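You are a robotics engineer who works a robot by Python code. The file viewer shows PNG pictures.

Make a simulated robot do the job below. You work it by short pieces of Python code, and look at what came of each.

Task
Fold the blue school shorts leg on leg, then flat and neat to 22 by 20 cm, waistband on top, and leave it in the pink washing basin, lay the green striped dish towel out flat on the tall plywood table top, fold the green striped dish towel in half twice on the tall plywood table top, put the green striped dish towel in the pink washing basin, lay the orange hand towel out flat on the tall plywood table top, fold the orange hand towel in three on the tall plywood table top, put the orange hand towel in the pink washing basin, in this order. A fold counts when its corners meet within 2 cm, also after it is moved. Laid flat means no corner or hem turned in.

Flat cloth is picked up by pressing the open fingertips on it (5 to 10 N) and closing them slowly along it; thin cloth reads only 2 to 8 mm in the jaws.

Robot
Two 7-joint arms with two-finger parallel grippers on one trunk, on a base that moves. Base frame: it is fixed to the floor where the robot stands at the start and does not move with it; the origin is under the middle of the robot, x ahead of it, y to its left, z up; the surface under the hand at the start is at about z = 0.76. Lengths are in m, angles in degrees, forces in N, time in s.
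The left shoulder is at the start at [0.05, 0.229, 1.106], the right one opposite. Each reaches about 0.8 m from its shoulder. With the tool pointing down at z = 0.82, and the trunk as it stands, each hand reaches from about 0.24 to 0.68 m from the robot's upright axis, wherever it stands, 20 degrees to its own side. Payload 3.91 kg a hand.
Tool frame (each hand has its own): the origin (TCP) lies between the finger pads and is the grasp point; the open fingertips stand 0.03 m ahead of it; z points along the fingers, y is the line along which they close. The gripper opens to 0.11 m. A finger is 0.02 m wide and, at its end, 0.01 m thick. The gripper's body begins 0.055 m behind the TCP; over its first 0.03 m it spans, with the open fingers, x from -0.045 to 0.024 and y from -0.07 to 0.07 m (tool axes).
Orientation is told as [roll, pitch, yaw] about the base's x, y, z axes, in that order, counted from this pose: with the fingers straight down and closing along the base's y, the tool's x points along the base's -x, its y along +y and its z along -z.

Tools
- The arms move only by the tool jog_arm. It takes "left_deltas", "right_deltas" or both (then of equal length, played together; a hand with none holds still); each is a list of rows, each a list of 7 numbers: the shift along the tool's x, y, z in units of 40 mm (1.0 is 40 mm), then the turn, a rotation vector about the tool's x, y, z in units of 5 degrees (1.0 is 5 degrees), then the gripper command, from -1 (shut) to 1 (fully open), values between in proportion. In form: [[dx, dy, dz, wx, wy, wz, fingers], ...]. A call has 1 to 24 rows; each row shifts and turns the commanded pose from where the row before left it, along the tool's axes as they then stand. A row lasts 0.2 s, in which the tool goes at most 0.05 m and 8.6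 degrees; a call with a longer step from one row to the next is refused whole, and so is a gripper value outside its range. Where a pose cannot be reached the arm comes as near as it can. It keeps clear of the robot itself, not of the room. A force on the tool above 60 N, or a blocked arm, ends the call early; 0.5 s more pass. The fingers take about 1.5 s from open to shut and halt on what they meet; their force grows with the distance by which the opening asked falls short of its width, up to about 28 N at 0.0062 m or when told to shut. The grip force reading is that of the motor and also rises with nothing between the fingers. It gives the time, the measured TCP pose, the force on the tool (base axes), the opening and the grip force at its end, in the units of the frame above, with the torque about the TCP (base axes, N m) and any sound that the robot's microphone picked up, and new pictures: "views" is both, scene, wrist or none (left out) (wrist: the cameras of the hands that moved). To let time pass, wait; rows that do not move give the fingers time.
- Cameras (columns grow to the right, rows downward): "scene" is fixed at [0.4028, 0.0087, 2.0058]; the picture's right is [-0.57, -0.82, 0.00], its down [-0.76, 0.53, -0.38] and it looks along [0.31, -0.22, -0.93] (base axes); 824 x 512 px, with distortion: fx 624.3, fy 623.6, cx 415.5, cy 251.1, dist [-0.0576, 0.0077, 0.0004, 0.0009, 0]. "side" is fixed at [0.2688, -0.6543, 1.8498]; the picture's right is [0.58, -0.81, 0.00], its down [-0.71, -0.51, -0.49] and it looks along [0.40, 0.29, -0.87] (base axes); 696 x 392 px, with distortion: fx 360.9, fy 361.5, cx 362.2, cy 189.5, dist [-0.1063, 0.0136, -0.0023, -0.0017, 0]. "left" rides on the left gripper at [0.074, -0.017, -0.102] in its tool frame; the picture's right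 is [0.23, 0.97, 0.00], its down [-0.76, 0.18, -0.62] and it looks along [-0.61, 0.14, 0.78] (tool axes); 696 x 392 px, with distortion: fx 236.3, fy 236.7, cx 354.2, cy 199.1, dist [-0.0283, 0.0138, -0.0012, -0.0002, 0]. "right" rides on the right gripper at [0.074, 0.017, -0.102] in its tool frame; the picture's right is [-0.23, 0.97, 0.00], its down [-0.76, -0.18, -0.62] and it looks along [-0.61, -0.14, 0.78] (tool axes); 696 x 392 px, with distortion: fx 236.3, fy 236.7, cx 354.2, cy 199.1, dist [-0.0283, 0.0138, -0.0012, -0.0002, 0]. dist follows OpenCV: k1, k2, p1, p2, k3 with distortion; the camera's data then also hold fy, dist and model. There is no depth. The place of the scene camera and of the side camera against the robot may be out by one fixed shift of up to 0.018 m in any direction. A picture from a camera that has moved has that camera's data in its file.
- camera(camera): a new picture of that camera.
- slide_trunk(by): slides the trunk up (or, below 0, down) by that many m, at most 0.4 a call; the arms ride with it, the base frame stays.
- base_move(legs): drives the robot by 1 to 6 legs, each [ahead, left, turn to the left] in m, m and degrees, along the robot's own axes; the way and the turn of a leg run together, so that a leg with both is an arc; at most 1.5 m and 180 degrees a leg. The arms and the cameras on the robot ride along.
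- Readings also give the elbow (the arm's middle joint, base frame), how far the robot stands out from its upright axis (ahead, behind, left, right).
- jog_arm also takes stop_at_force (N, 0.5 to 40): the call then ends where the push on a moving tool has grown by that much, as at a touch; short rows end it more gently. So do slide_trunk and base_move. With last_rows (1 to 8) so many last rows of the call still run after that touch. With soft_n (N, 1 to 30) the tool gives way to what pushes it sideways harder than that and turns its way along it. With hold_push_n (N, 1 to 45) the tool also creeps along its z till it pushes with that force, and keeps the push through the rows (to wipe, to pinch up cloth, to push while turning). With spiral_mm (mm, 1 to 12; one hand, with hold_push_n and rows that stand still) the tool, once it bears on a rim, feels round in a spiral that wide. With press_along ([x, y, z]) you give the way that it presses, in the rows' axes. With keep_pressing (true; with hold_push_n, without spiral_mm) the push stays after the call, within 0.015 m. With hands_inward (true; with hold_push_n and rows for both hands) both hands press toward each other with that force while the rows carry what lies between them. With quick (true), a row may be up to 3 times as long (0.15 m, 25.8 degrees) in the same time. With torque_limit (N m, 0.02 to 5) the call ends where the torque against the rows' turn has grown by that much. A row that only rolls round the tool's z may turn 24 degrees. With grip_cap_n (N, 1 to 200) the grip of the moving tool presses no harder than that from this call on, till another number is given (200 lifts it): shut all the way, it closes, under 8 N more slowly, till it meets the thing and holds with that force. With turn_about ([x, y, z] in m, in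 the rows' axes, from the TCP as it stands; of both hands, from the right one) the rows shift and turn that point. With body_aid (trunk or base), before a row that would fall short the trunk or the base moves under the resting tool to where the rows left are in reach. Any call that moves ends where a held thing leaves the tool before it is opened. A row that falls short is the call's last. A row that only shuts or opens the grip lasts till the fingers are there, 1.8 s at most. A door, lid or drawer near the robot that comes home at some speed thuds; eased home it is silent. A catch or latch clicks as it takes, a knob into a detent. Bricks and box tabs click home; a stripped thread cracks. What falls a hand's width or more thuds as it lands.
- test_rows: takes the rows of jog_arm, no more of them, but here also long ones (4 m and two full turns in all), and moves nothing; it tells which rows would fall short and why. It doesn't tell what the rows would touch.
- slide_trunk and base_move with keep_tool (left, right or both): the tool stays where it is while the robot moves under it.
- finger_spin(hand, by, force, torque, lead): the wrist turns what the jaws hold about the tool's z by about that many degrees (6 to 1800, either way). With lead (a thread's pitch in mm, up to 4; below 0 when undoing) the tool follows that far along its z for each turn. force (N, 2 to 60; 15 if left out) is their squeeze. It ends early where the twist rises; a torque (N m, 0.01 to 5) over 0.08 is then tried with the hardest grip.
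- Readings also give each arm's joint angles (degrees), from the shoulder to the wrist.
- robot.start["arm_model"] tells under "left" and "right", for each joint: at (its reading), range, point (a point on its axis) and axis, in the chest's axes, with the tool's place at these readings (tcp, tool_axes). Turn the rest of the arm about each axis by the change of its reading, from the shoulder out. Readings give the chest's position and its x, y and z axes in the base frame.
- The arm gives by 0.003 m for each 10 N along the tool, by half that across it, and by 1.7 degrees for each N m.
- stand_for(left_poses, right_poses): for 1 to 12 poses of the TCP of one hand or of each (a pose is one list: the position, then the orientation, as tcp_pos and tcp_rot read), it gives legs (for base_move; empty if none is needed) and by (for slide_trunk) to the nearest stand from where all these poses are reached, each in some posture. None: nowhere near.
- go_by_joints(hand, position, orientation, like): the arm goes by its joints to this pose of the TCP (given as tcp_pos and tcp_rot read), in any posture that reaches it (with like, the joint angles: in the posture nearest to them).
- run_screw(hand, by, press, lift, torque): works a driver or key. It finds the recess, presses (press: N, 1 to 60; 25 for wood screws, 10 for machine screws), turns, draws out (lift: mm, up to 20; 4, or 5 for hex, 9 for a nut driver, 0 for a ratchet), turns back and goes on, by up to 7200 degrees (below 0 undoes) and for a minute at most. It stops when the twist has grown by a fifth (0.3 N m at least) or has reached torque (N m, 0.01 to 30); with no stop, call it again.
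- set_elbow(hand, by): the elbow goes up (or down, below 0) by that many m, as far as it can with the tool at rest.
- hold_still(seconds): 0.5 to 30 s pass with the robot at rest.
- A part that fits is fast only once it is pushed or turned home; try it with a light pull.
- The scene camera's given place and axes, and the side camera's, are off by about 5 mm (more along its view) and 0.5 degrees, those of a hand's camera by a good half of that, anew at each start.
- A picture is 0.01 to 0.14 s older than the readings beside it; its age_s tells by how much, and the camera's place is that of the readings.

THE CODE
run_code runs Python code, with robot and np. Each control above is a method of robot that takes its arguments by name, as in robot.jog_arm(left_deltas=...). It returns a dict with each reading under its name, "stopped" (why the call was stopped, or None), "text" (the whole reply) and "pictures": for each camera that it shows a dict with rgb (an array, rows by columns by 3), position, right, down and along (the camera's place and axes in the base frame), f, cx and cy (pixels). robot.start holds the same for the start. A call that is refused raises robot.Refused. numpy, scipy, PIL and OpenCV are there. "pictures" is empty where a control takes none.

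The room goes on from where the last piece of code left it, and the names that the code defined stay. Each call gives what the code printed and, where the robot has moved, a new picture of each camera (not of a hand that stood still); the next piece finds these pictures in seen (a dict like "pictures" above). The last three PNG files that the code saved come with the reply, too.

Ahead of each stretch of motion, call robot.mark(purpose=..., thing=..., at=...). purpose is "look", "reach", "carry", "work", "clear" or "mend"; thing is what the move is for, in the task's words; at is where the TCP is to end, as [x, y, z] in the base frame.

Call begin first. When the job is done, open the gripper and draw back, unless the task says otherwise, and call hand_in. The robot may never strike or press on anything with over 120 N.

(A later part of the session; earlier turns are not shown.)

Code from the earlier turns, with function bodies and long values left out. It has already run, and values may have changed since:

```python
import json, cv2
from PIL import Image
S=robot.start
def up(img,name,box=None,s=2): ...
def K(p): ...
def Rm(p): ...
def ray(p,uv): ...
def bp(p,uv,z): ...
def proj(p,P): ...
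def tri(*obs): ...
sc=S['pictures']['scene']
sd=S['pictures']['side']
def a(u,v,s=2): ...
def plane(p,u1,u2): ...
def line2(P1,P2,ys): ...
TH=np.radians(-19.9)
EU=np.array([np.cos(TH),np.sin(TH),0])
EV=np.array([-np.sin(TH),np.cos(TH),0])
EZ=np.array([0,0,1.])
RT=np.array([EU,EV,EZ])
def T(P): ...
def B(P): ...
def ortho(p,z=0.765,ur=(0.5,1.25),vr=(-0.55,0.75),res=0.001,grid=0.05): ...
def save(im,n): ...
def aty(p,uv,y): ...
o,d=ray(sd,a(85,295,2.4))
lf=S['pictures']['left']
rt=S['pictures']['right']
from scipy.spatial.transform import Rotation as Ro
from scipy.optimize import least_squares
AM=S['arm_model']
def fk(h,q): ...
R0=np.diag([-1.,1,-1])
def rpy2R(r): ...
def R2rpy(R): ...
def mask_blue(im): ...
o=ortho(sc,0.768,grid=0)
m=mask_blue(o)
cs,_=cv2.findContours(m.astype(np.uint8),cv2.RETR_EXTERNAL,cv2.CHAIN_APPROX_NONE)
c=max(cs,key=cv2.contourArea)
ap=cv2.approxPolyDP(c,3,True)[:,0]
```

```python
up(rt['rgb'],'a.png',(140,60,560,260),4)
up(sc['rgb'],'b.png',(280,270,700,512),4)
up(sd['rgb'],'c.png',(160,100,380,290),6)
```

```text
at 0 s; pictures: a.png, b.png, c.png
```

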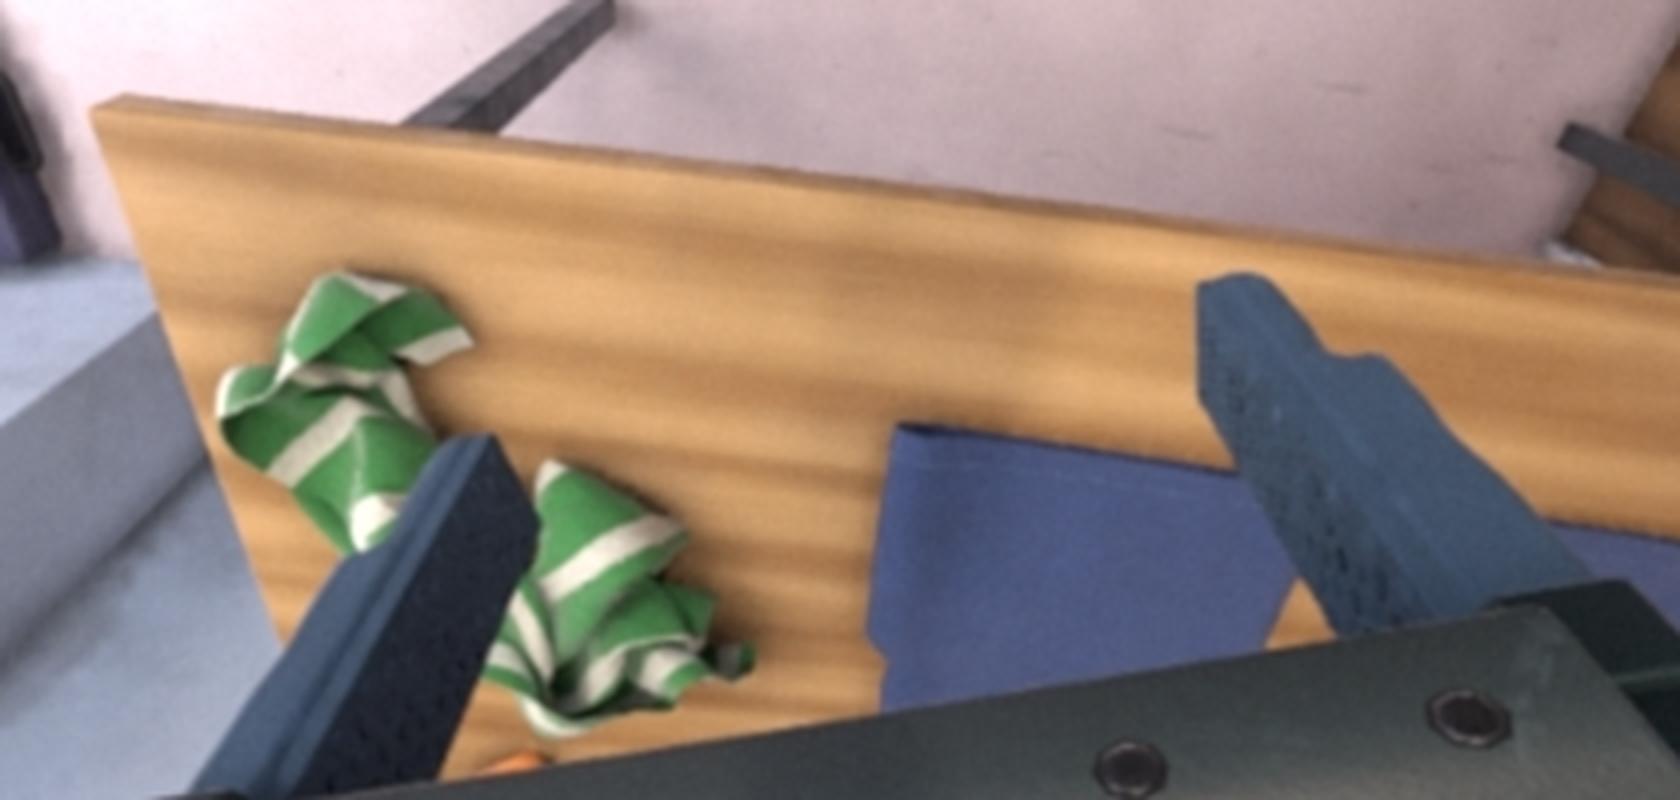

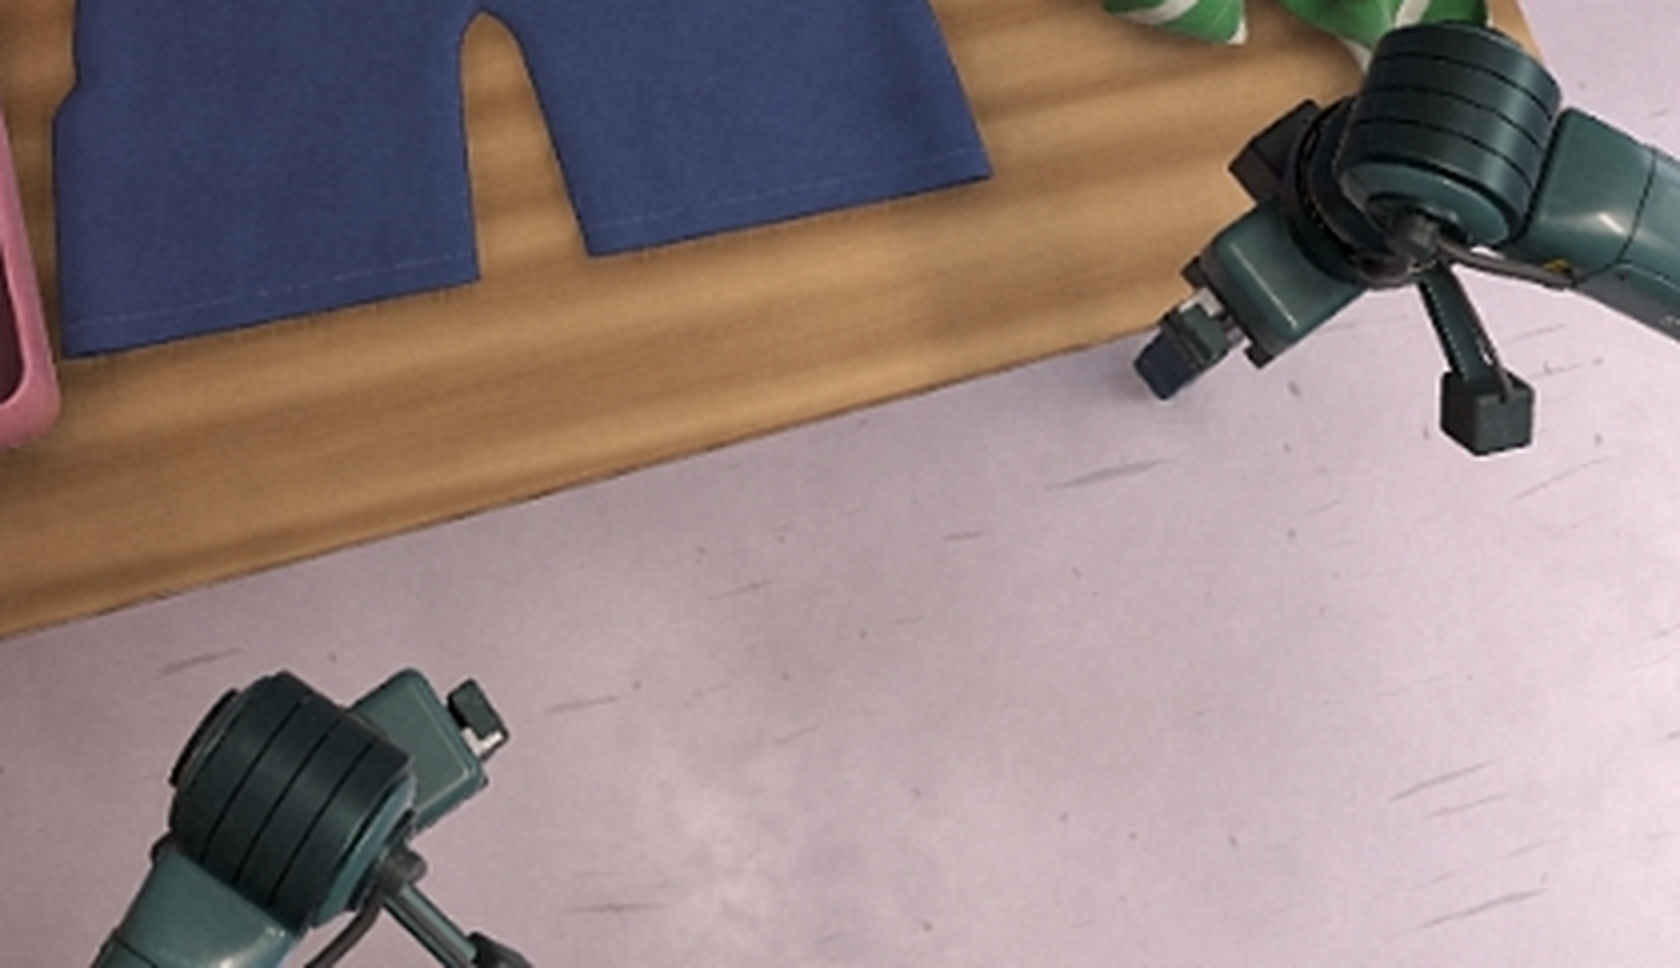

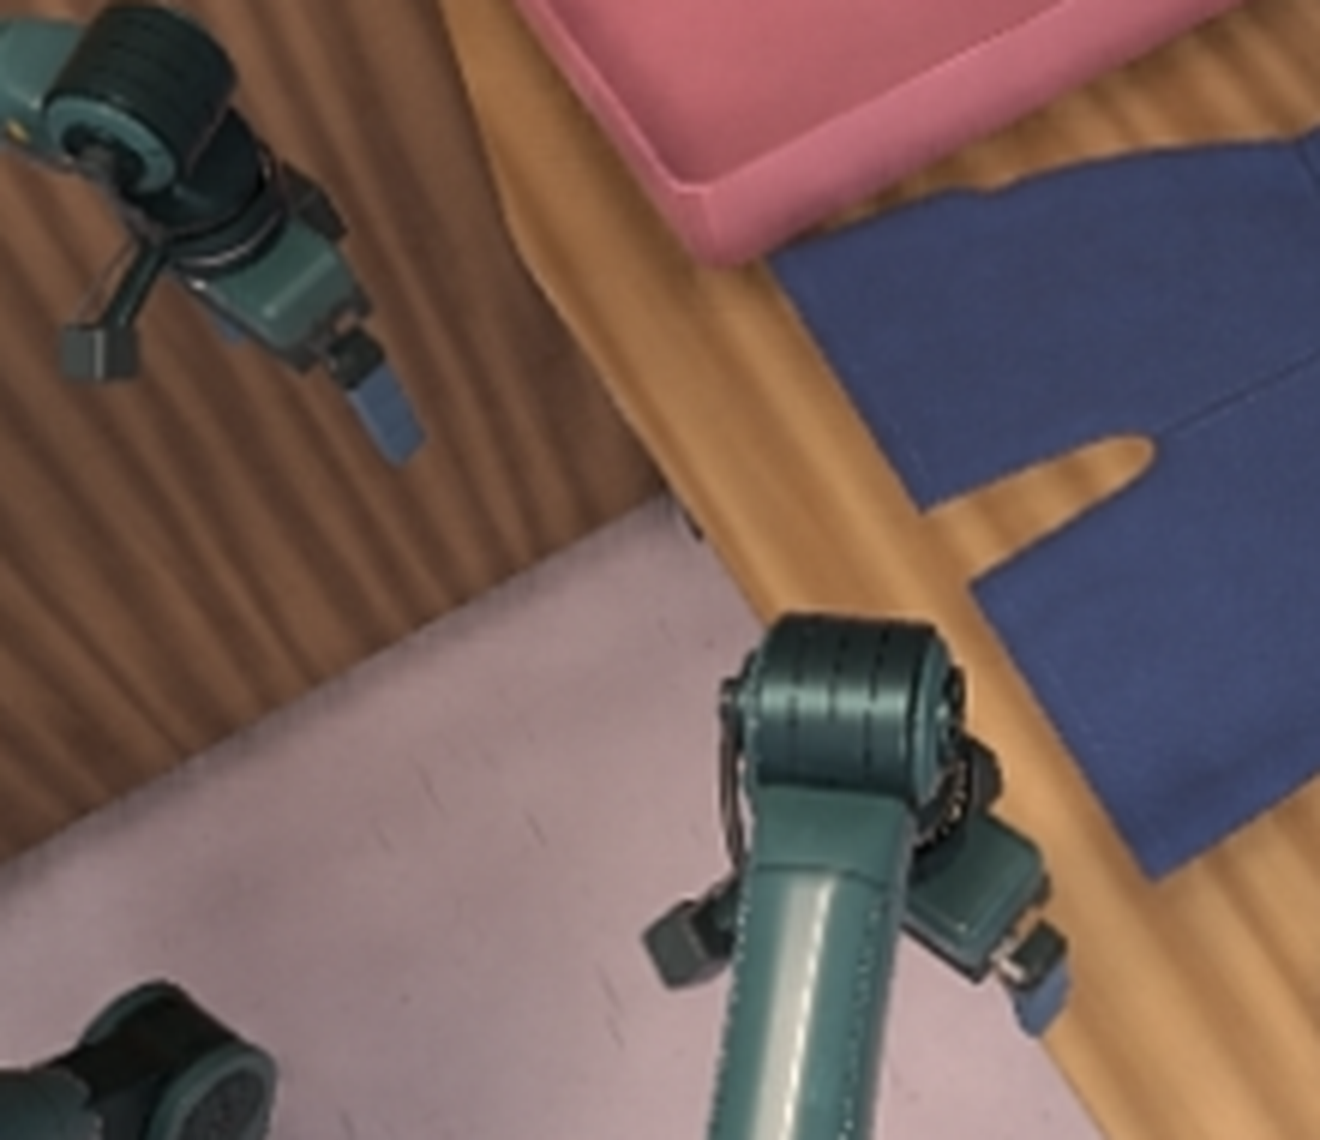

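```python
def cr(u,v,box,s): return (box[0]+(u+.5)/s-.5, box[1]+(v+.5)/s-.5)
print('hemRout wrist R',T(bp(rt,cr(896,424,(140,60),4),0.762)),'scene',T(bp(sc,cr(992,177,(280,270),4),0.762)),'side',T(bp(sd,cr(1153,885,(160,100),6),0.762)))
print('tab FR wrist R',T(bp(rt,cr(92,110,(140,60),4),0.76)),'side',T(bp(sd,a(925,837,2.4),0.76)))
print('hemRin wrist L',T(bp(lf,a(361,324),0.762)),'scene',T(bp(sc,cr(592,256,(280,270),4),0.762)),'side',T(bp(sd,cr(970,585,(160,100),6),0.762)))
def pose(r,h): return np.array(r[h+'_tcp_pos']),rpy2R(r[h+'_tcp_rot'])
p,R=pose(S,'right'); tip=p+R@[0,0.06,0.03]; print('R tip +y',T(tip),'scene',T(bp(sc,cr(1150,383,(280,270),4),tip[2])))
tip=p+R@[0,-0.06,0.03]; print('R tip -y',T(tip),'side',T(bp(sd,cr(1045,1022,(160,100),6),tip[2])))
p,R=pose(S,'left'); tip=p+R@[0,-0.06,0.03]; print('L tip -y',T(tip),'side',T(bp(sd,cr(408,450,(160,100),6),tip[2])))
print(tri((rt,cr(896,424,(140,60),4)),(lf,(0,77)))) 
for h,c in(('right',rt),('left',lf)):
    p,R=pose(S,h); print(h,proj(c,[p+R@[x,y,0.03] for y in(-0.055,0.055) for x in(-0.01,0.01)]).round(1).tolist())
```

```text
hemRout wrist R [ 0.6694 -0.1763  0.762 ] scene [ 0.6725 -0.1739  0.762 ] side [ 0.6776 -0.1688  0.762 ]
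tab FR wrist R [ 0.5778 -0.4774  0.76  ] side [ 0.5867 -0.4765  0.76  ]
hemRin wrist L [0.6906 0.0294 0.762 ] scene [0.6854 0.0374 0.762 ] side [0.6911 0.0411 0.762 ]
R tip +y [ 0.5188 -0.1529  0.9857] scene [ 0.5183 -0.1513  0.9857]
R tip -y [ 0.5598 -0.2656  0.9851] side [ 0.5665 -0.2663  0.9851]
L tip -y [0.4529 0.1524 0.9701] side [0.4618 0.1506 0.9701]
(array([ 0.5712, -0.3935,  0.7681]), [0.0046, 0.0046])
right [[280.5, 188.9], [267.7, 164.5], [442.4, 156.9], [442.3, 126.9]]
left [[266.7, 157.4], [266.9, 127.6], [427.9, 189.3], [440.7, 165.1]]
at 0 s; pictures: none, as the robot has not moved
```

```python
ZT=0.762
def ori(cam,ldir=0,lean=0):
    """table frame: tool x heading 'cam' (deg), wrist leaning toward heading ldir by lean"""
    c=np.radians(cam); x=np.array([np.cos(c),np.sin(c),0]); z=np.array([0,0,-1.]); R=np.array([x,np.cross(z,x),z]).T
    d=np.radians(ldir); ax=np.array([-np.sin(d),np.cos(d),0])
    return Ro.from_rotvec(ax*np.radians(lean)).as_matrix()@R
def rot3(ax,a):
    x,y,z=ax;c=np.cos(a);s=np.sin(a);C=1-c
    return np.array([[c+x*x*C,x*y*C-z*s,x*z*C+y*s],[y*x*C+z*s,c+y*y*C,y*z*C-x*s],[z*x*C-y*s,z*y*C+x*s,c+z*z*C]])
AMX={h:dict(p=np.array(AM[h]['point']),a=np.array([np.array(x)/np.linalg.norm(x) for x in AM[h]['axis']]),at=np.array(AM[h]['at']),tcp=np.array(AM[h]['tcp']),R=Ro.from_matrix(np.array(AM[h]['tool_axes']).T).as_matrix(),rg=np.array(AM[h]['range'])) for h in AM}
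def fkj(h,q):
    m=AMX[h];R=np.eye(3);t=np.zeros(3);P=np.zeros((7,3));A=np.zeros((7,3))
    for i in range(7):
        P[i]=R@m['p'][i]+t;A[i]=R@m['a'][i]
        Ri=rot3(m['a'][i],np.radians(q[i]-m['at'][i]));t=R@(m['p'][i]-Ri@m['p'][i])+t;R=R@Ri
    return R@m['tcp']+t,R@m['R'],P,A
def ik(h,p,R,q0,it=60,eup=None):
    q=np.array(q0,float);rg=AMX[h]['rg']
    for k in range(it):
        x,Rx,P,A=fkj(h,q); e=np.r_[p-x,0.2*Ro.from_matrix(R@Rx.T).as_rotvec()]
        J=np.vstack([np.cross(A,x-P).T,0.2*A.T]); Ji=J.T@np.linalg.inv(J@J.T+2e-4*np.eye(6))
        g=np.radians(np.clip(rg[:,0]+15-q,0,None)-np.clip(q-(rg[:,1]-15),0,None))*0.3; g[3]=0
        if eup is not None:
            Je=np.cross(A,P[3]-P)[:,2];Je[3:]=0; g=g+Je*(eup-P[3,2])*4
        dq=np.degrees(Ji@e+(np.eye(7)-Ji@J)@g*(k<it-12)); dq*=min(1,15/max(1e-9,abs(dq).max()))
        q=np.clip(q+dq,rg[:,0],rg[:,1])
    x,Rx,P,A=fkj(h,q)
    return q,np.linalg.norm(p-x)+0.2*Ro.from_matrix(R@Rx.T).magnitude()
def spheres(h,q):
    x,R,P,A=fkj(h,q);L=[]
    for s in np.linspace(0,1,6): L+= [np.r_[P[1]*(1-s)+P[3]*s,0.052],np.r_[P[3]*(1-s)+P[5]*s,0.043]]
    for c,r in(([0,0,-.13],.045),([-.01,.045,-.075],.036),([-.01,-.045,-.075],.036),([0,0,-.02],.025),([0,0,.02],.015),([.078,0,-.108],.028),([-.045,0,-.115],.028)): L.append(np.r_[x+R@c,r])
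    return np.array(L)
def gap(A,Bs): return (np.linalg.norm(A[:,None,:3]-Bs[None,:,:3],axis=2)-A[:,None,3]-Bs[None,:,3]).min()
def tochest(st,tip,R):
    Rz=rot3([0,0,1],np.radians(st[2])); p=np.array(tip)-R[:,2]*0.03
    return Rz.T@(p-[st[0],st[1],st[3]]),Rz.T@R
O=np.array([0.829,0.058]);ES=np.array([0.998,-0.063]);ET=np.array([0.063,0.998])
def sh(s,t,z): return np.r_[O+s*ES+t*ET,ZT+z]
seqL=[(sh(.207,-.135,0),ori(-3.6,176.4,30)),(sh(.207,-.03,.12),ori(-3.6,176.4,30)),(sh(.207,.10,.02),ori(-3.6,150,33))]
seqR=[(sh(-.125,-.225,0),ori(176.4)),(sh(-.125,-.03,.2),ori(176.4)),(sh(-.125,.19,.025),ori(176.4))]
qL0=np.array([96,20,-84,60,-84,80,30.]);qR0=np.array(AM['right']['at'])
def evalst(st,seqL,seqR,qL=qL0,qR=qR0,eup=0.08):
    out=[]
    for l,r in zip(seqL,seqR):
        qL,eL=ik('left',*tochest(st,*l),qL,eup=eup);qR,eR=ik('right',*tochest(st,*r),qR,eup=0.0)
        out.append((round(eL,3),round(eR,3),round(gap(spheres('left',qL),spheres('right',qR)),3),int(qL[3]),int(qR[3]),int(qL[5]),int(qR[5])))
    return out
for st in [(0.41,0.0,0,1.106),(0.41,0.05,0,1.106),(0.40,0.05,-10,1.106),(0.40,0.10,-10,1.106),(0.39,0.10,-20,1.106),(0.39,0.15,-20,1.106),(0.39,0.1,-20,1.16),(0.38,0.15,-30,1.106)]:
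    print(st,[tuple(map(float,x)) for x in evalst(st,seqL,seqR)])
```

```text
(0.41, 0.0, 0, 1.106) [(0.0, 0.0, 0.133, 47.0, 134.0, 44.0, 67.0), (0.0, 0.0, 0.064, 74.0, 113.0, 50.0, 102.0), (0.0, 0.121, 0.023, 78.0, 59.0, 20.0, 82.0)]
(0.41, 0.05, 0, 1.106) [(0.045, 0.0, 0.152, 27.0, 136.0, 51.0, 67.0), (0.0, 0.0, 0.066, 66.0, 121.0, 52.0, 102.0), (0.0, 0.011, 0.049, 76.0, 73.0, 21.0, 76.0)]
(0.4, 0.05, -10, 1.106) [(0.0, 0.0, 0.133, 47.0, 127.0, 46.0, 66.0), (0.0, 0.0, 0.078, 77.0, 112.0, 53.0, 102.0), (0.0, 0.123, 0.05, 85.0, 64.0, 24.0, 83.0)]
(0.4, 0.1, -10, 1.106) [(0.0, 0.0, 0.13, 23.0, 127.0, 52.0, 67.0), (0.0, 0.0, 0.077, 68.0, 118.0, 54.0, 102.0), (0.0, 0.019, 0.07, 82.0, 75.0, 25.0, 77.0)]
(0.39, 0.1, -20, 1.106) [(0.0, 0.0, 0.133, 47.0, 116.0, 48.0, 66.0), (0.0, 0.0, 0.089, 79.0, 108.0, 56.0, 102.0), (0.0, 0.127, 0.072, 91.0, 67.0, 28.0, 84.0)]
(0.39, 0.15, -20, 1.106) [(0.0, 0.0, 0.131, 17.0, 114.0, 55.0, 66.0), (0.0, 0.0, 0.087, 69.0, 112.0, 57.0, 102.0), (0.0, 0.027, 0.085, 87.0, 77.0, 29.0, 78.0)]
(0.39, 0.1, -20, 1.16) [(0.0, 0.0, 0.133, 36.0, 111.0, 45.0, 55.0), (0.0, 0.0, 0.088, 77.0, 109.0, 49.0, 93.0), (0.0, 0.134, 0.078, 85.0, 63.0, 23.0, 81.0)]
(0.38, 0.15, -30, 1.106) [(0.0, 0.0, 0.133, 46.0, 103.0, 49.0, 66.0), (0.0, 0.0, 0.093, 80.0, 101.0, 59.0, 102.0), (0.0, 0.134, 0.086, 95.0, 69.0, 33.0, 85.0)]
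at 0 s; pictures: none, as the robot has not moved
```

```python
def ikb(h,p,R,q0,w=0.0):
    rg=AMX[h]['rg']; q0=np.clip(q0,rg[:,0]+3.1,rg[:,1]-3.1)
    def f(q):
        x,Rx,P,A=fkj(h,q); return np.r_[p-x,0.2*Ro.from_matrix(R@Rx.T).as_rotvec(),1e-5*(q-q0)]
    r=least_squares(f,q0,bounds=(rg[:,0]+3,rg[:,1]-3),x_scale=50,max_nfev=60)
    return r.x,np.linalg.norm(r.fun[:6])
for st in [(0.41,0.05,0,1.106),(0.40,0.05,-10,1.106),(0.40,0.10,-10,1.106),(0.39,0.15,-20,1.106)]:
    qL=qL0;qR=qR0;print(st)
    for l,r in zip(seqL,seqR):
        qL,eL=ikb('left',*tochest(st,*l),qL);qR,eR=ikb('right',*tochest(st,*r),qR)
        print('  ',round(eL,3),round(eR,3),round(gap(spheres('left',qL),spheres('right',qR)),3),qL.round(),qR.round(),fkj('right',qR)[2][3])
```

```text
(0.41, 0.05, 0, 1.106)
   0.006 0.0 0.13 [  71.  -20.  -90.   34. -132.   61.   61.] [  79.   60. -109.  137. -115.   75.  -96.] [ 0.2147 -0.4895 -0.0388]
   0.0 0.0 0.071 [  82.    4.  -84.   67. -125.   77.   62.] [103.  19. -86. 122. -75.  91. -73.] [ 0.3423 -0.3104  0.0667]
   0.0 0.007 0.039 [  68.   29.  -81.   77. -120.   53.   48.] [  69.  -20.  -90.   76. -111.   91.  -81.] [ 0.3154 -0.1042 -0.1025]
(0.4, 0.05, -10, 1.106)
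   0.0 0.0 0.133 [  78.   -5. -103.   48. -121.   61.   73.] [  80.   47. -106.  127. -110.   76. -103.] [ 0.272  -0.4413 -0.0464]
   0.0 0.0 0.089 [  92.   18.  -99.   78. -115.   71.   72.] [101.   9. -85. 112. -78.  92. -82.] [ 0.3538 -0.2567  0.0586]
   0.0 0.046 0.088 [  80.   44. -100.   86. -115.   43.   61.] [  66.  -20.  -90.   80. -114.   85.  -87.] [ 0.3101 -0.1042 -0.1153]
(0.4, 0.1, -10, 1.106)
   0.001 0.0 0.13 [  73.  -20.  -91.   24. -128.   60.   62.] [  82.   56. -108.  127. -109.   73. -112.] [ 0.2369 -0.475  -0.0325]
   0.0 0.0 0.087 [  84.   10.  -87.   69. -124.   78.   68.] [104.  19. -88. 118. -75.  89. -87.] [ 0.3408 -0.3095  0.0741]
   0.0 0.009 0.063 [  70.   37.  -86.   83. -123.   52.   61.] [  67.  -20.  -90.   79. -113.   92.  -88.] [ 0.3122 -0.1042 -0.1105]
(0.39, 0.15, -20, 1.106)
   0.0 0.0 0.131 [  76.  -18. -106.   17. -110.   58.   64.] [  84.   48. -107.  115. -103.   73. -127.] [ 0.269  -0.4473 -0.03  ]
   0.0 0.0 0.093 [  95.   15. -105.   70. -111.   71.   78.] [ 105.   17.  -90.  113.  -75.   89. -101.] [ 0.3424 -0.3009  0.0767]
   0.0 0.012 0.092 [  84.   43. -107.   88. -121.   45.   78.] [  66.  -20.  -90.   82. -114.   92.  -96.] [ 0.3097 -0.1042 -0.1162]
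at 0 s; pictures: none, as the robot has not moved
```

```python
LAST=S
def stance(r=None):
    r=r or LAST; x,y,hd=r['robot x, y, heading']; c=T(r['chest position']); ax=T(r['chest axes'][0])
    return np.array([c[0],c[1],np.degrees(np.arctan2(ax[1],ax[0])),c[2]]), np.r_[T([x,y,0])[:2],hd-np.degrees(TH)]
robot.mark(purpose='reach',thing='blue school shorts',at=B([0.88,0.02,1.0]).tolist())
r=robot.base_move(legs=[[0.2,-0.06,-19.6]]); LAST=r
print(r['text']); print(stance())
```

```text
time_s: 1.9
left_tcp_pos: [0.6549, -0.2033, 0.9999]
left_tcp_rot: [-0.3, 0.0, -19.2]
left_force: [-0.1, 0.2, -0.2]
left_moment: [-0.04, -0.02, 0.0]
left_width: 0.1102
left_finger_force: 0.0
left_joint angles: [96.8, 20.1, -84.2, 86.7, -83.8, 98.2, -112.5]
left_elbow: [0.6178, 0.0928, 1.1441]
right_tcp_pos: [0.4741, -0.5953, 1.0149]
right_tcp_rot: [0.3, 0.4, -19.2]
right_force: [0.3, -0.3, -0.1]
right_moment: [0.03, 0.03, 0.0]
right_width: 0.1102
right_finger_force: 0.1
right_joint angles: [111.5, 69.0, -99.0, 98.6, -80.2, 100.0, -150.1]
right_elbow: [0.181, -0.6321, 1.151]
trunk travel left (down, up): [-0.326, 0.177]
robot x, y, heading: [0.1857, -0.0912, -19.0]
stands out: [0.52, 0.3, 0.38, 0.57]
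chest position: [0.1877, -0.0926, 1.1064]
chest axes: [[0.9441, -0.3296, -0.0004], [0.3296, 0.9441, 0.0003], [0.0002, -0.0004, 1.0]]
(array([ 0.208 , -0.0232,  0.6551,  1.1064]), array([ 0.2057, -0.0225,  0.9   ]))
at 2 s; pictures: scene, right, left, side
```

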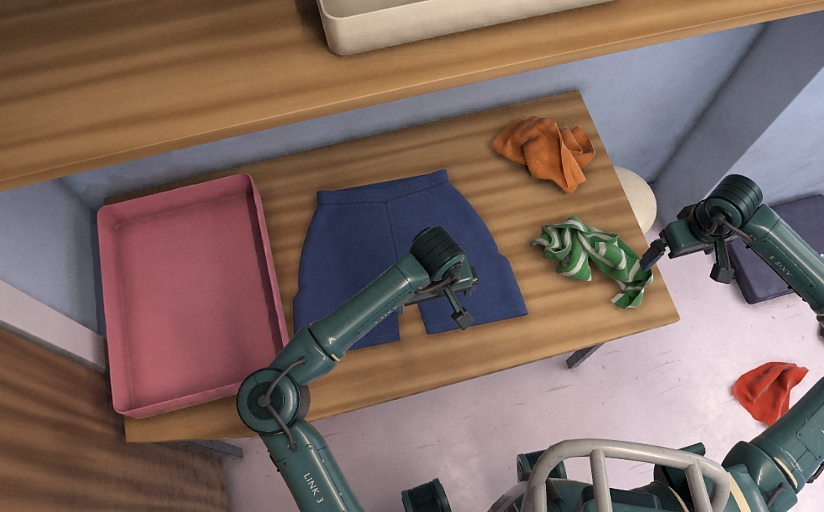

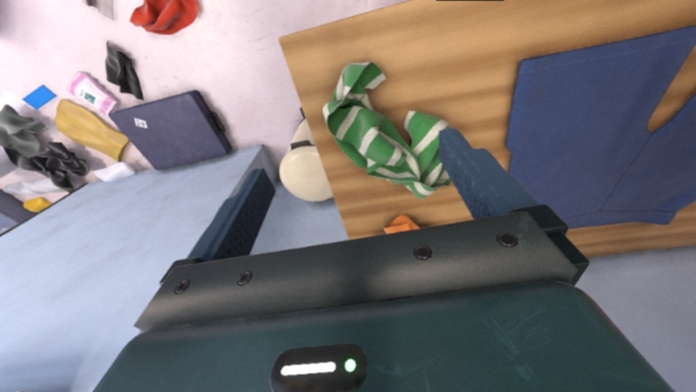

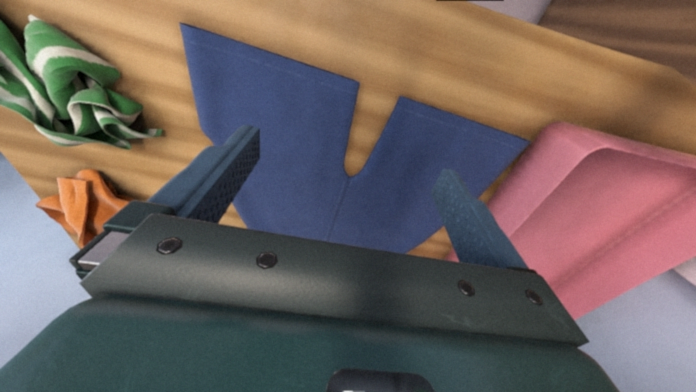

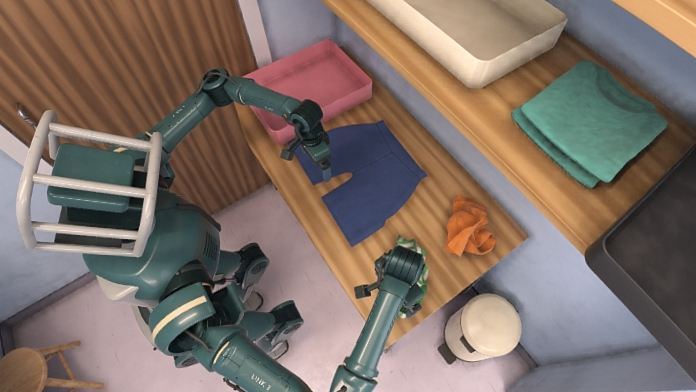

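```python
P1=dict(seen)
up(seen['scene']['rgb'],'a.png',(380,400,824,512),3.5)
up(seen['side']['rgb'],'b.png',(0,80,340,392),4)
print(T(bp(seen['left'],(180,22),0.762)),T(bp(seen['left'],(359,83),0.762)),T(bp(seen['left'],(399,96),0.762)),T(bp(seen['left'],(529,143),0.762)),T(bp(seen['left'],(351,176),0.762)))
print(T(bp(seen['right'],(519,60),0.762)),T(bp(seen['right'],(279,38),0.76)),T(bp(seen['scene'],(679,319),0.76)))
```

```text
[ 0.6691 -0.1836  0.762 ] [0.6828 0.0361 0.762 ] [0.6855 0.0935 0.762 ] [0.7012 0.3147 0.762 ] [0.828  0.0595 0.762 ]
[ 0.6685 -0.1774  0.762 ] [ 0.5781 -0.4792  0.76  ] [ 0.5801 -0.4771  0.76  ]
at 2 s; pictures: a.png, b.png
```

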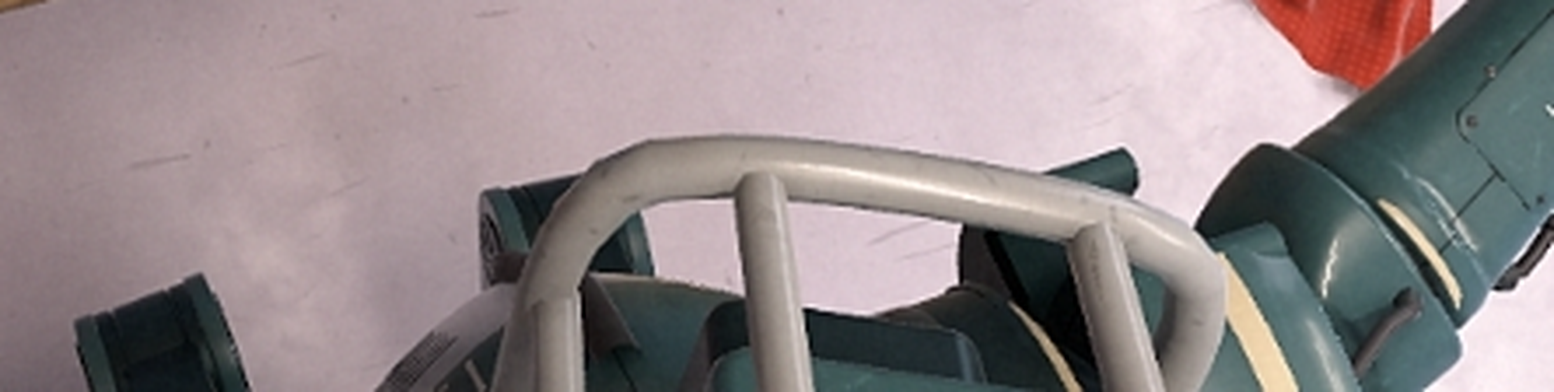

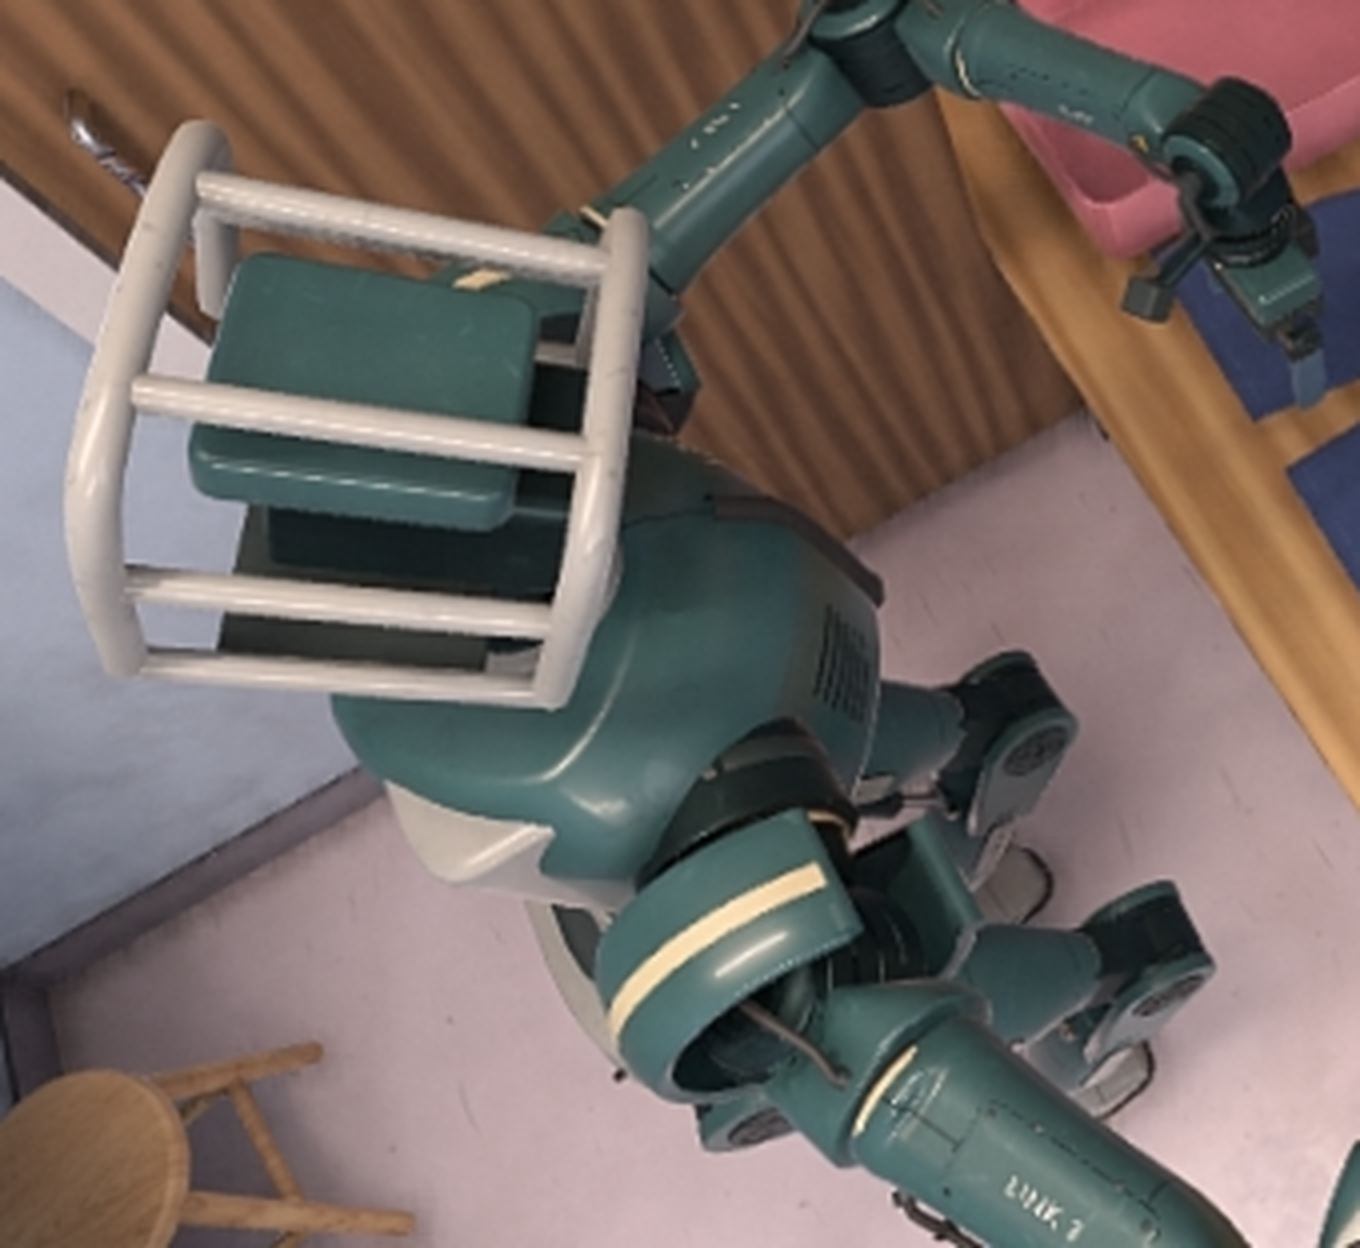

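```python
A1=lambda u,v: cr(u,v,(380,400),3.5); A2=lambda u,v: cr(u,v,(0,80),4)
s1,s2=seen['scene'],seen['side']
for n,(p,q) in {'cage mid':((760,172),(590,455)),'cage right':((1100,225),(555,625)),'knee L':((140,300),(1040,690)),'vent':((425,362),(845,660))}.items():
    X,e=tri((s1,A1(*p)),(s2,A2(*q))); print(n,T(X)-[0.208,-0.023,0],e)
L=seen['left']
for n,p,q in (('hemRout',(180,22),cr(992,177,(280,270),4)),('hemRin',(359,83),cr(592,256,(280,270),4)),('hemLin',(399,96),cr(482,279,(280,270),4)),('hemLout',(529,143),cr(64,358,(280,270),4))):
    X,e=tri((L,p),(sc,q)); print(n,T(X),e)
```

```text
cage mid [ 0.1468 -0.0391  1.3146] [0.0249, 0.0249]
cage right [ 0.1102 -0.1258  1.3338] [0.0198, 0.0198]
knee L [0.2038 0.1481 0.453 ] [0.0019, 0.0019]
vent [0.1256 0.0313 0.914 ] [0.0078, 0.0078]
hemRout [ 0.6645 -0.1657  0.7933] [0.0006, 0.0006]
hemRin [0.685  0.0367 0.7581] [0.0014, 0.0014]
hemLin [0.6875 0.0944 0.7589] [0.0014, 0.0014]
hemLout [0.6997 0.3078 0.77  ] [0.0005, 0.0005]
at 2 s; pictures: none, as the robot has not moved
```

```python
def goto(u,v,hd=0,**kw):
    global LAST
    st=stance()[0]; d=np.array([u-st[0],v-st[1]]); dth=hd-st[2]
    m=np.radians(st[2]+dth/2); k=np.sinc(np.radians(dth)/2/np.pi)
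    loc=np.array([[np.cos(m),np.sin(m)],[-np.sin(m),np.cos(m)]])@d/k
    r=robot.base_move(legs=[[float(loc[0]),float(loc[1]),float(dth)]],**kw); LAST=r
    print('base',loc.round(3),round(dth,1),'->',stance()[0],r['stopped']); return r
r=goto(0.395,-0.03,0); print(r['text'])
```

```text
base [ 0.187 -0.008] -0.7 -> [ 0.3921 -0.0305 -0.3181  1.1061] None
time_s: 3.7
left_tcp_pos: [0.8236, -0.2807, 0.9998]
left_tcp_rot: [-0.4, 0.0, -20.2]
left_force: [0.2, 0.1, -0.4]
left_moment: [-0.02, 0.02, 0.0]
left_width: 0.1102
left_finger_force: 0.0
left_joint angles: [96.8, 20.1, -84.2, 86.7, -83.8, 98.2, -112.5]
left_elbow: [0.7921, 0.0159, 1.1442]
right_tcp_pos: [0.6363, -0.6696, 1.0152]
right_tcp_rot: [0.3, 0.4, -20.1]
right_force: [-0.1, 0.0, -0.2]
right_moment: [0.01, -0.01, 0.0]
right_width: 0.1102
right_finger_force: 0.1
right_joint angles: [111.5, 69.0, -99.0, 98.6, -80.2, 100.0, -150.1]
right_elbow: [0.3429, -0.7009, 1.1509]
trunk travel left (down, up): [-0.326, 0.177]
robot x, y, heading: [0.3596, -0.1594, -20.1]
stands out: [0.52, 0.3, 0.38, 0.57]
chest position: [0.3583, -0.1621, 1.1061]
chest axes: [[0.9384, -0.3456, -0.0003], [0.3456, 0.9384, 0.0], [0.0003, -0.0001, 1.0]]
at 4 s; pictures: scene, right, left, side
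```

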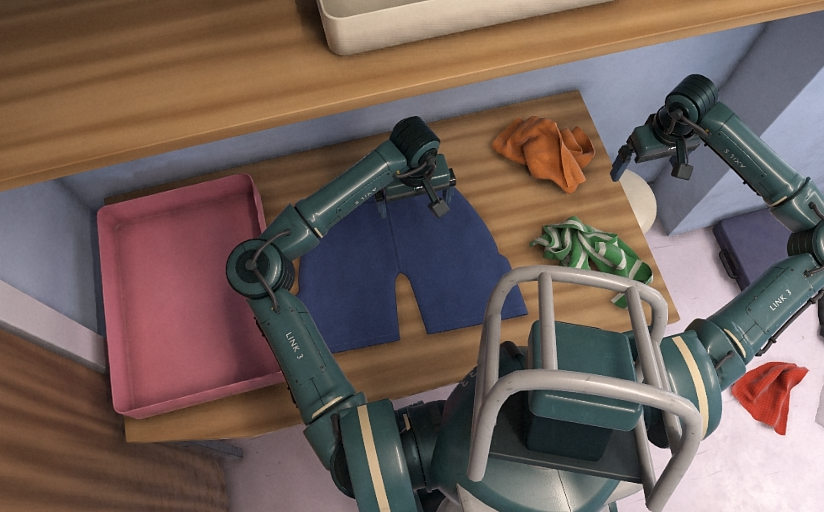

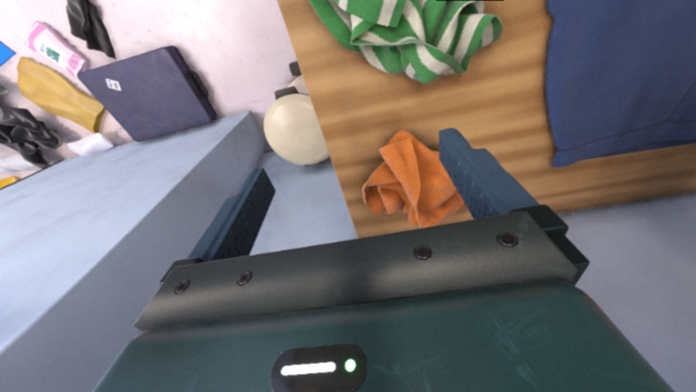

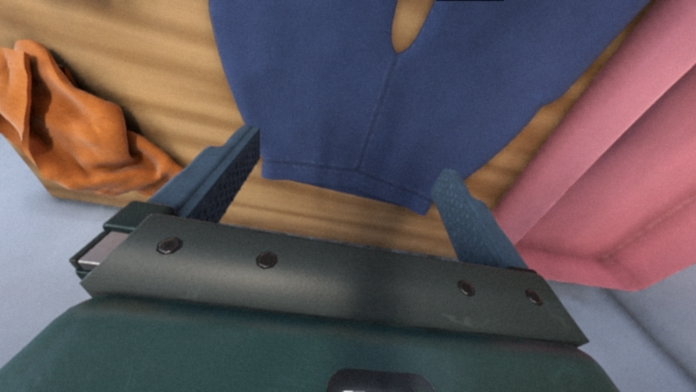

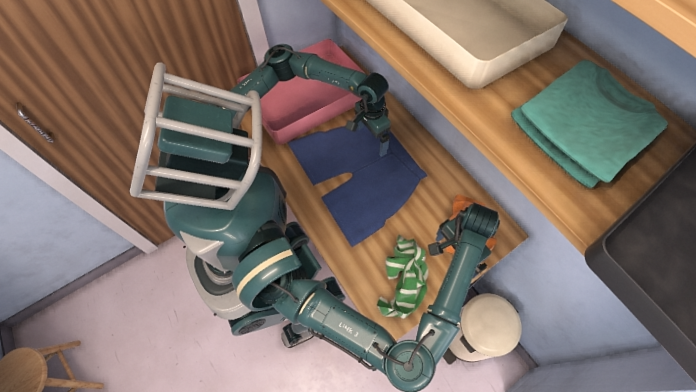

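```python
from scipy.interpolate import CubicSpline, PchipInterpolator
from scipy.spatial.transform import RotationSpline, Slerp
ZT=0.765
GR={'left':0.11,'right':0.11}
def cur(h,r=None):
    r=r or LAST; p,R=pose(r,h); R=RT@R; return T(p)+R[:,2]*0.03,R
def g2(w): return float(np.clip(2*w/0.11-1,-1,1))
def mkrows(h,tips,Rs,ws,start=None):
    t0,R0_=start or cur(h); p0=t0-R0_[:,2]*0.03; rows=[]
    for t,R,w in zip(tips,Rs,ws):
        p=t-R[:,2]*0.03
        rows.append([*map(float,R0_.T@(p-p0)/0.04),*map(float,np.degrees(Ro.from_matrix(R0_.T@R).as_rotvec())/5),g2(w)]); p0,R0_=p,R
    return rows
def ease(n,a=0.25):
    x=(np.arange(n)+.5)/n; v=np.minimum(1,np.minimum(x,1-x)/a+0.15) if a>0 else np.ones(n); return np.cumsum(v)/v.sum()
def plan(W,v=0.2,wmax=8.2,n=None,a=0.25,knots=None,starts=None):
    """W: {hand:[(tip,R,width or None),...]} ; smooth path through the way points"""
    D={}
    for h,wp in W.items():
        t0,R0_=(starts or {}).get(h) or cur(h); P=[t0]+[np.array(w[0],float) for w in wp]; Rs=[R0_]; G=[GR[h]]
        for w in wp:
            Rs.append(Rs[-1] if len(w)<2 or w[1] is None else w[1]); G.append(G[-1] if len(w)<3 or w[2] is None else w[2])
        Rs=Ro.from_matrix(np.array(Rs)); P=np.array(P)
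        c=np.maximum(np.linalg.norm(np.diff(P,axis=0),axis=1)/(v*0.2),np.degrees((Rs[:-1].inv()*Rs[1:]).magnitude())/wmax)
        D[h]=(P,Rs,np.array(G),np.maximum(c,0.3))
    if len({len(d[3]) for d in D.values()})==1:
        c=np.max([d[3] for d in D.values()],0); D={h:(*d[:3],c) for h,d in D.items()}
    N=n or max(1,int(np.ceil(max(d[3].sum() for d in D.values()))))
    while True:
        s=np.clip(ease(N,a),0,1); out={}; ok=True; tr={}
        for h,(P,Rs,G,c) in D.items():
            k=np.r_[0,np.cumsum(c)]/c.sum() if knots is None else np.array(knots,float); k[-1]=1
            tips=PchipInterpolator(k,P)(s); Rr=Slerp(k,Rs)(s).as_matrix(); ws=np.interp(s,k,G)
            out[h]=mkrows(h,tips,Rr,ws,(starts or {}).get(h)); tr[h]=(tips,Rr,ws); A=np.array(out[h])
            if np.linalg.norm(A[:,:3],axis=1).max()*0.04>(0.049 if n else min(0.049,v*0.2*1.15)) or np.linalg.norm(A[:,3:6],axis=1).max()*5>8.5: ok=False
        if ok: break
        N+=1
    plan.tr=tr; return out
def test(rows):
    n=len(next(iter(rows.values()))); R={}
    for h,rw in rows.items():
        if n>24:   # merge pairs of rows for the test
            tips,Rr,ws=plan.tr[h]; idx=np.unique(np.linspace(0,n-1,24).round().astype(int)); rw=mkrows(h,tips[idx],Rr[idx],ws[idx])
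        R[h+'_deltas']=rw
    r=robot.test_rows(**R); print(n,'rows:',r['text'][:900]); return r
def rep(r=None):
    r=r or LAST
    for h in('left','right'):
        t,R=cur(h,r); print(h,'tip',t,'z',R[:,2].round(2),'x',R[:,0].round(2),'w',r[h+'_width'],'gf',r[h+'_finger_force'],'F',T(r[h+'_force']).round(1),'q',np.round(r[h+'_joint angles']).astype(int).tolist(),'elb',T(r[h+'_elbow']).round(2))
    print('stance',stance(r)[0],'t',r['time_s'],'stopped',r['stopped'])
    ex=[l for l in r['text'].split('\n') if not l.startswith(('left_','right_','time_s','trunk travel','robot x','stands out','chest'))]
    if ex: print(ex)
def run(rows,quiet=False,**kw):
    global LAST
    n=len(next(iter(rows.values()))); k=int(np.ceil(n/24)); cut=np.linspace(0,n,k+1).round().astype(int)
    for i in range(k):
        r=robot.jog_arm(**{h+'_deltas':rw[cut[i]:cut[i+1]] for h,rw in rows.items()},**kw); LAST=r
        for h,rw in rows.items(): GR[h]=(rw[cut[i+1]-1][6]+1)*0.055
        if r['stopped']: break
    if not quiet: rep()
    return r
def mark(purpose,thing,tip,R=None):
    R=ori(0) if R is None else R
    robot.mark(purpose=purpose,thing=thing,at=[round(float(x),3) for x in B(np.array(tip)-R[:,2]*0.03)])
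def lean(R,ldir,ang):
    d=np.radians(ldir); return Ro.from_rotvec(np.array([-np.sin(d),np.cos(d),0])*np.radians(ang)).as_matrix()@R
RLp=lean(ori(-3.6,176.4,28),-93.6,4); RRp=lean(ori(176.4),-93.6,4)
pL=sh(.207,-.146+.012,0); pR=sh(-.125,-.238+.012,0)
WL=[(cur('left')[0]*.5+.5*(pL+[-.02,0,.09]),lean(ori(-92),176.4,14),0.07),(pL-RLp[:,2]*0.045,RLp,0.04)]
WR=[([0.74,-0.25,0.90],ori(178),0.07),(pR-RRp[:,2]*0.045,RRp,0.04)]
rows=plan({'left':WL,'right':WR},n=24,a=0.1); test(rows)
```

```text
24 rows: every row is in reach
at 4 s; pictures: scene, side
```

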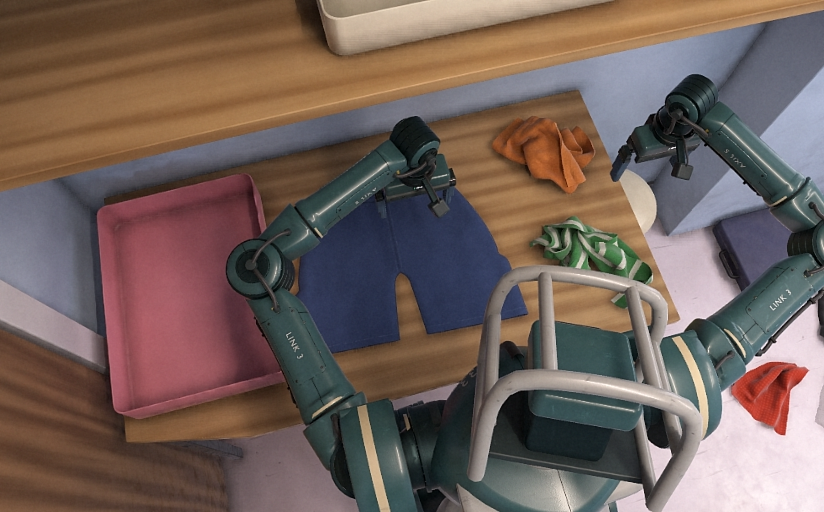

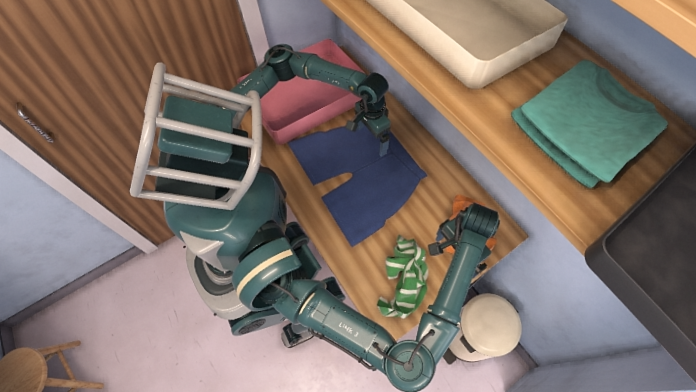

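```python
mark('reach','blue school shorts',pL,RLp)
r=run(rows)
print(WL[-1][0],WR[-1][0])
def wrist(h,name=None,s=2.2,pic=None,pts=None,z=None):
    p=pic or robot.camera(camera=h)['pictures'][h]; im=cv2.resize(p['rgb'],None,fx=s,fy=s,interpolation=cv2.INTER_CUBIC)
    if pts is not None:
        for uv in proj(p,B(np.array(pts))): cv2.circle(im,tuple(int(round((x+.5)*s-.5)) for x in uv),3,(255,0,0),-1)
    save(im,name or h+'.png'); return p
def foot(p,R,w): return [p+R@[x,y,0] for x in(-.01,.01) for y in(-w/2-.01,-w/2,w/2,w/2+.01)]
wl=wrist('left',pts=foot(pL,RLp,.04)); wr=wrist('right',pts=foot(pR,RRp,.04))
```

```text
left tip [ 1.0065 -0.0905  0.8038] z [ 0.47  0.04 -0.88] x [ 0.88 -0.09  0.47] w 0.0398 gf 0.1 F [-0.4  1.1  0.4] q [77, -4, -91, 56, -128, 73, 63] elb [0.74 0.15 1.04]
right tip [ 0.6901 -0.1628  0.8101] z [ 0.    0.07 -1.  ] x [-1.    0.06 -0.  ] w 0.0405 gf 0.0 F [-0.1 -0.3 -0.1] q [90, 46, -108, 135, -103, 73, -86] elb [ 0.67 -0.47  1.1 ]
stance [ 0.3923 -0.0306 -0.3234  1.1066] t 8.8 stopped None
["left joints allow a turn about the tool's z of: [240.0, -120.0]", "right joints allow a turn about the tool's z of: [260.0, -90.0]"]
[ 1.0059 -0.0902  0.8046] [ 0.6898 -0.1628  0.8099]
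at 9 s; pictures: scene, right, left, side, left.png, right.png
```

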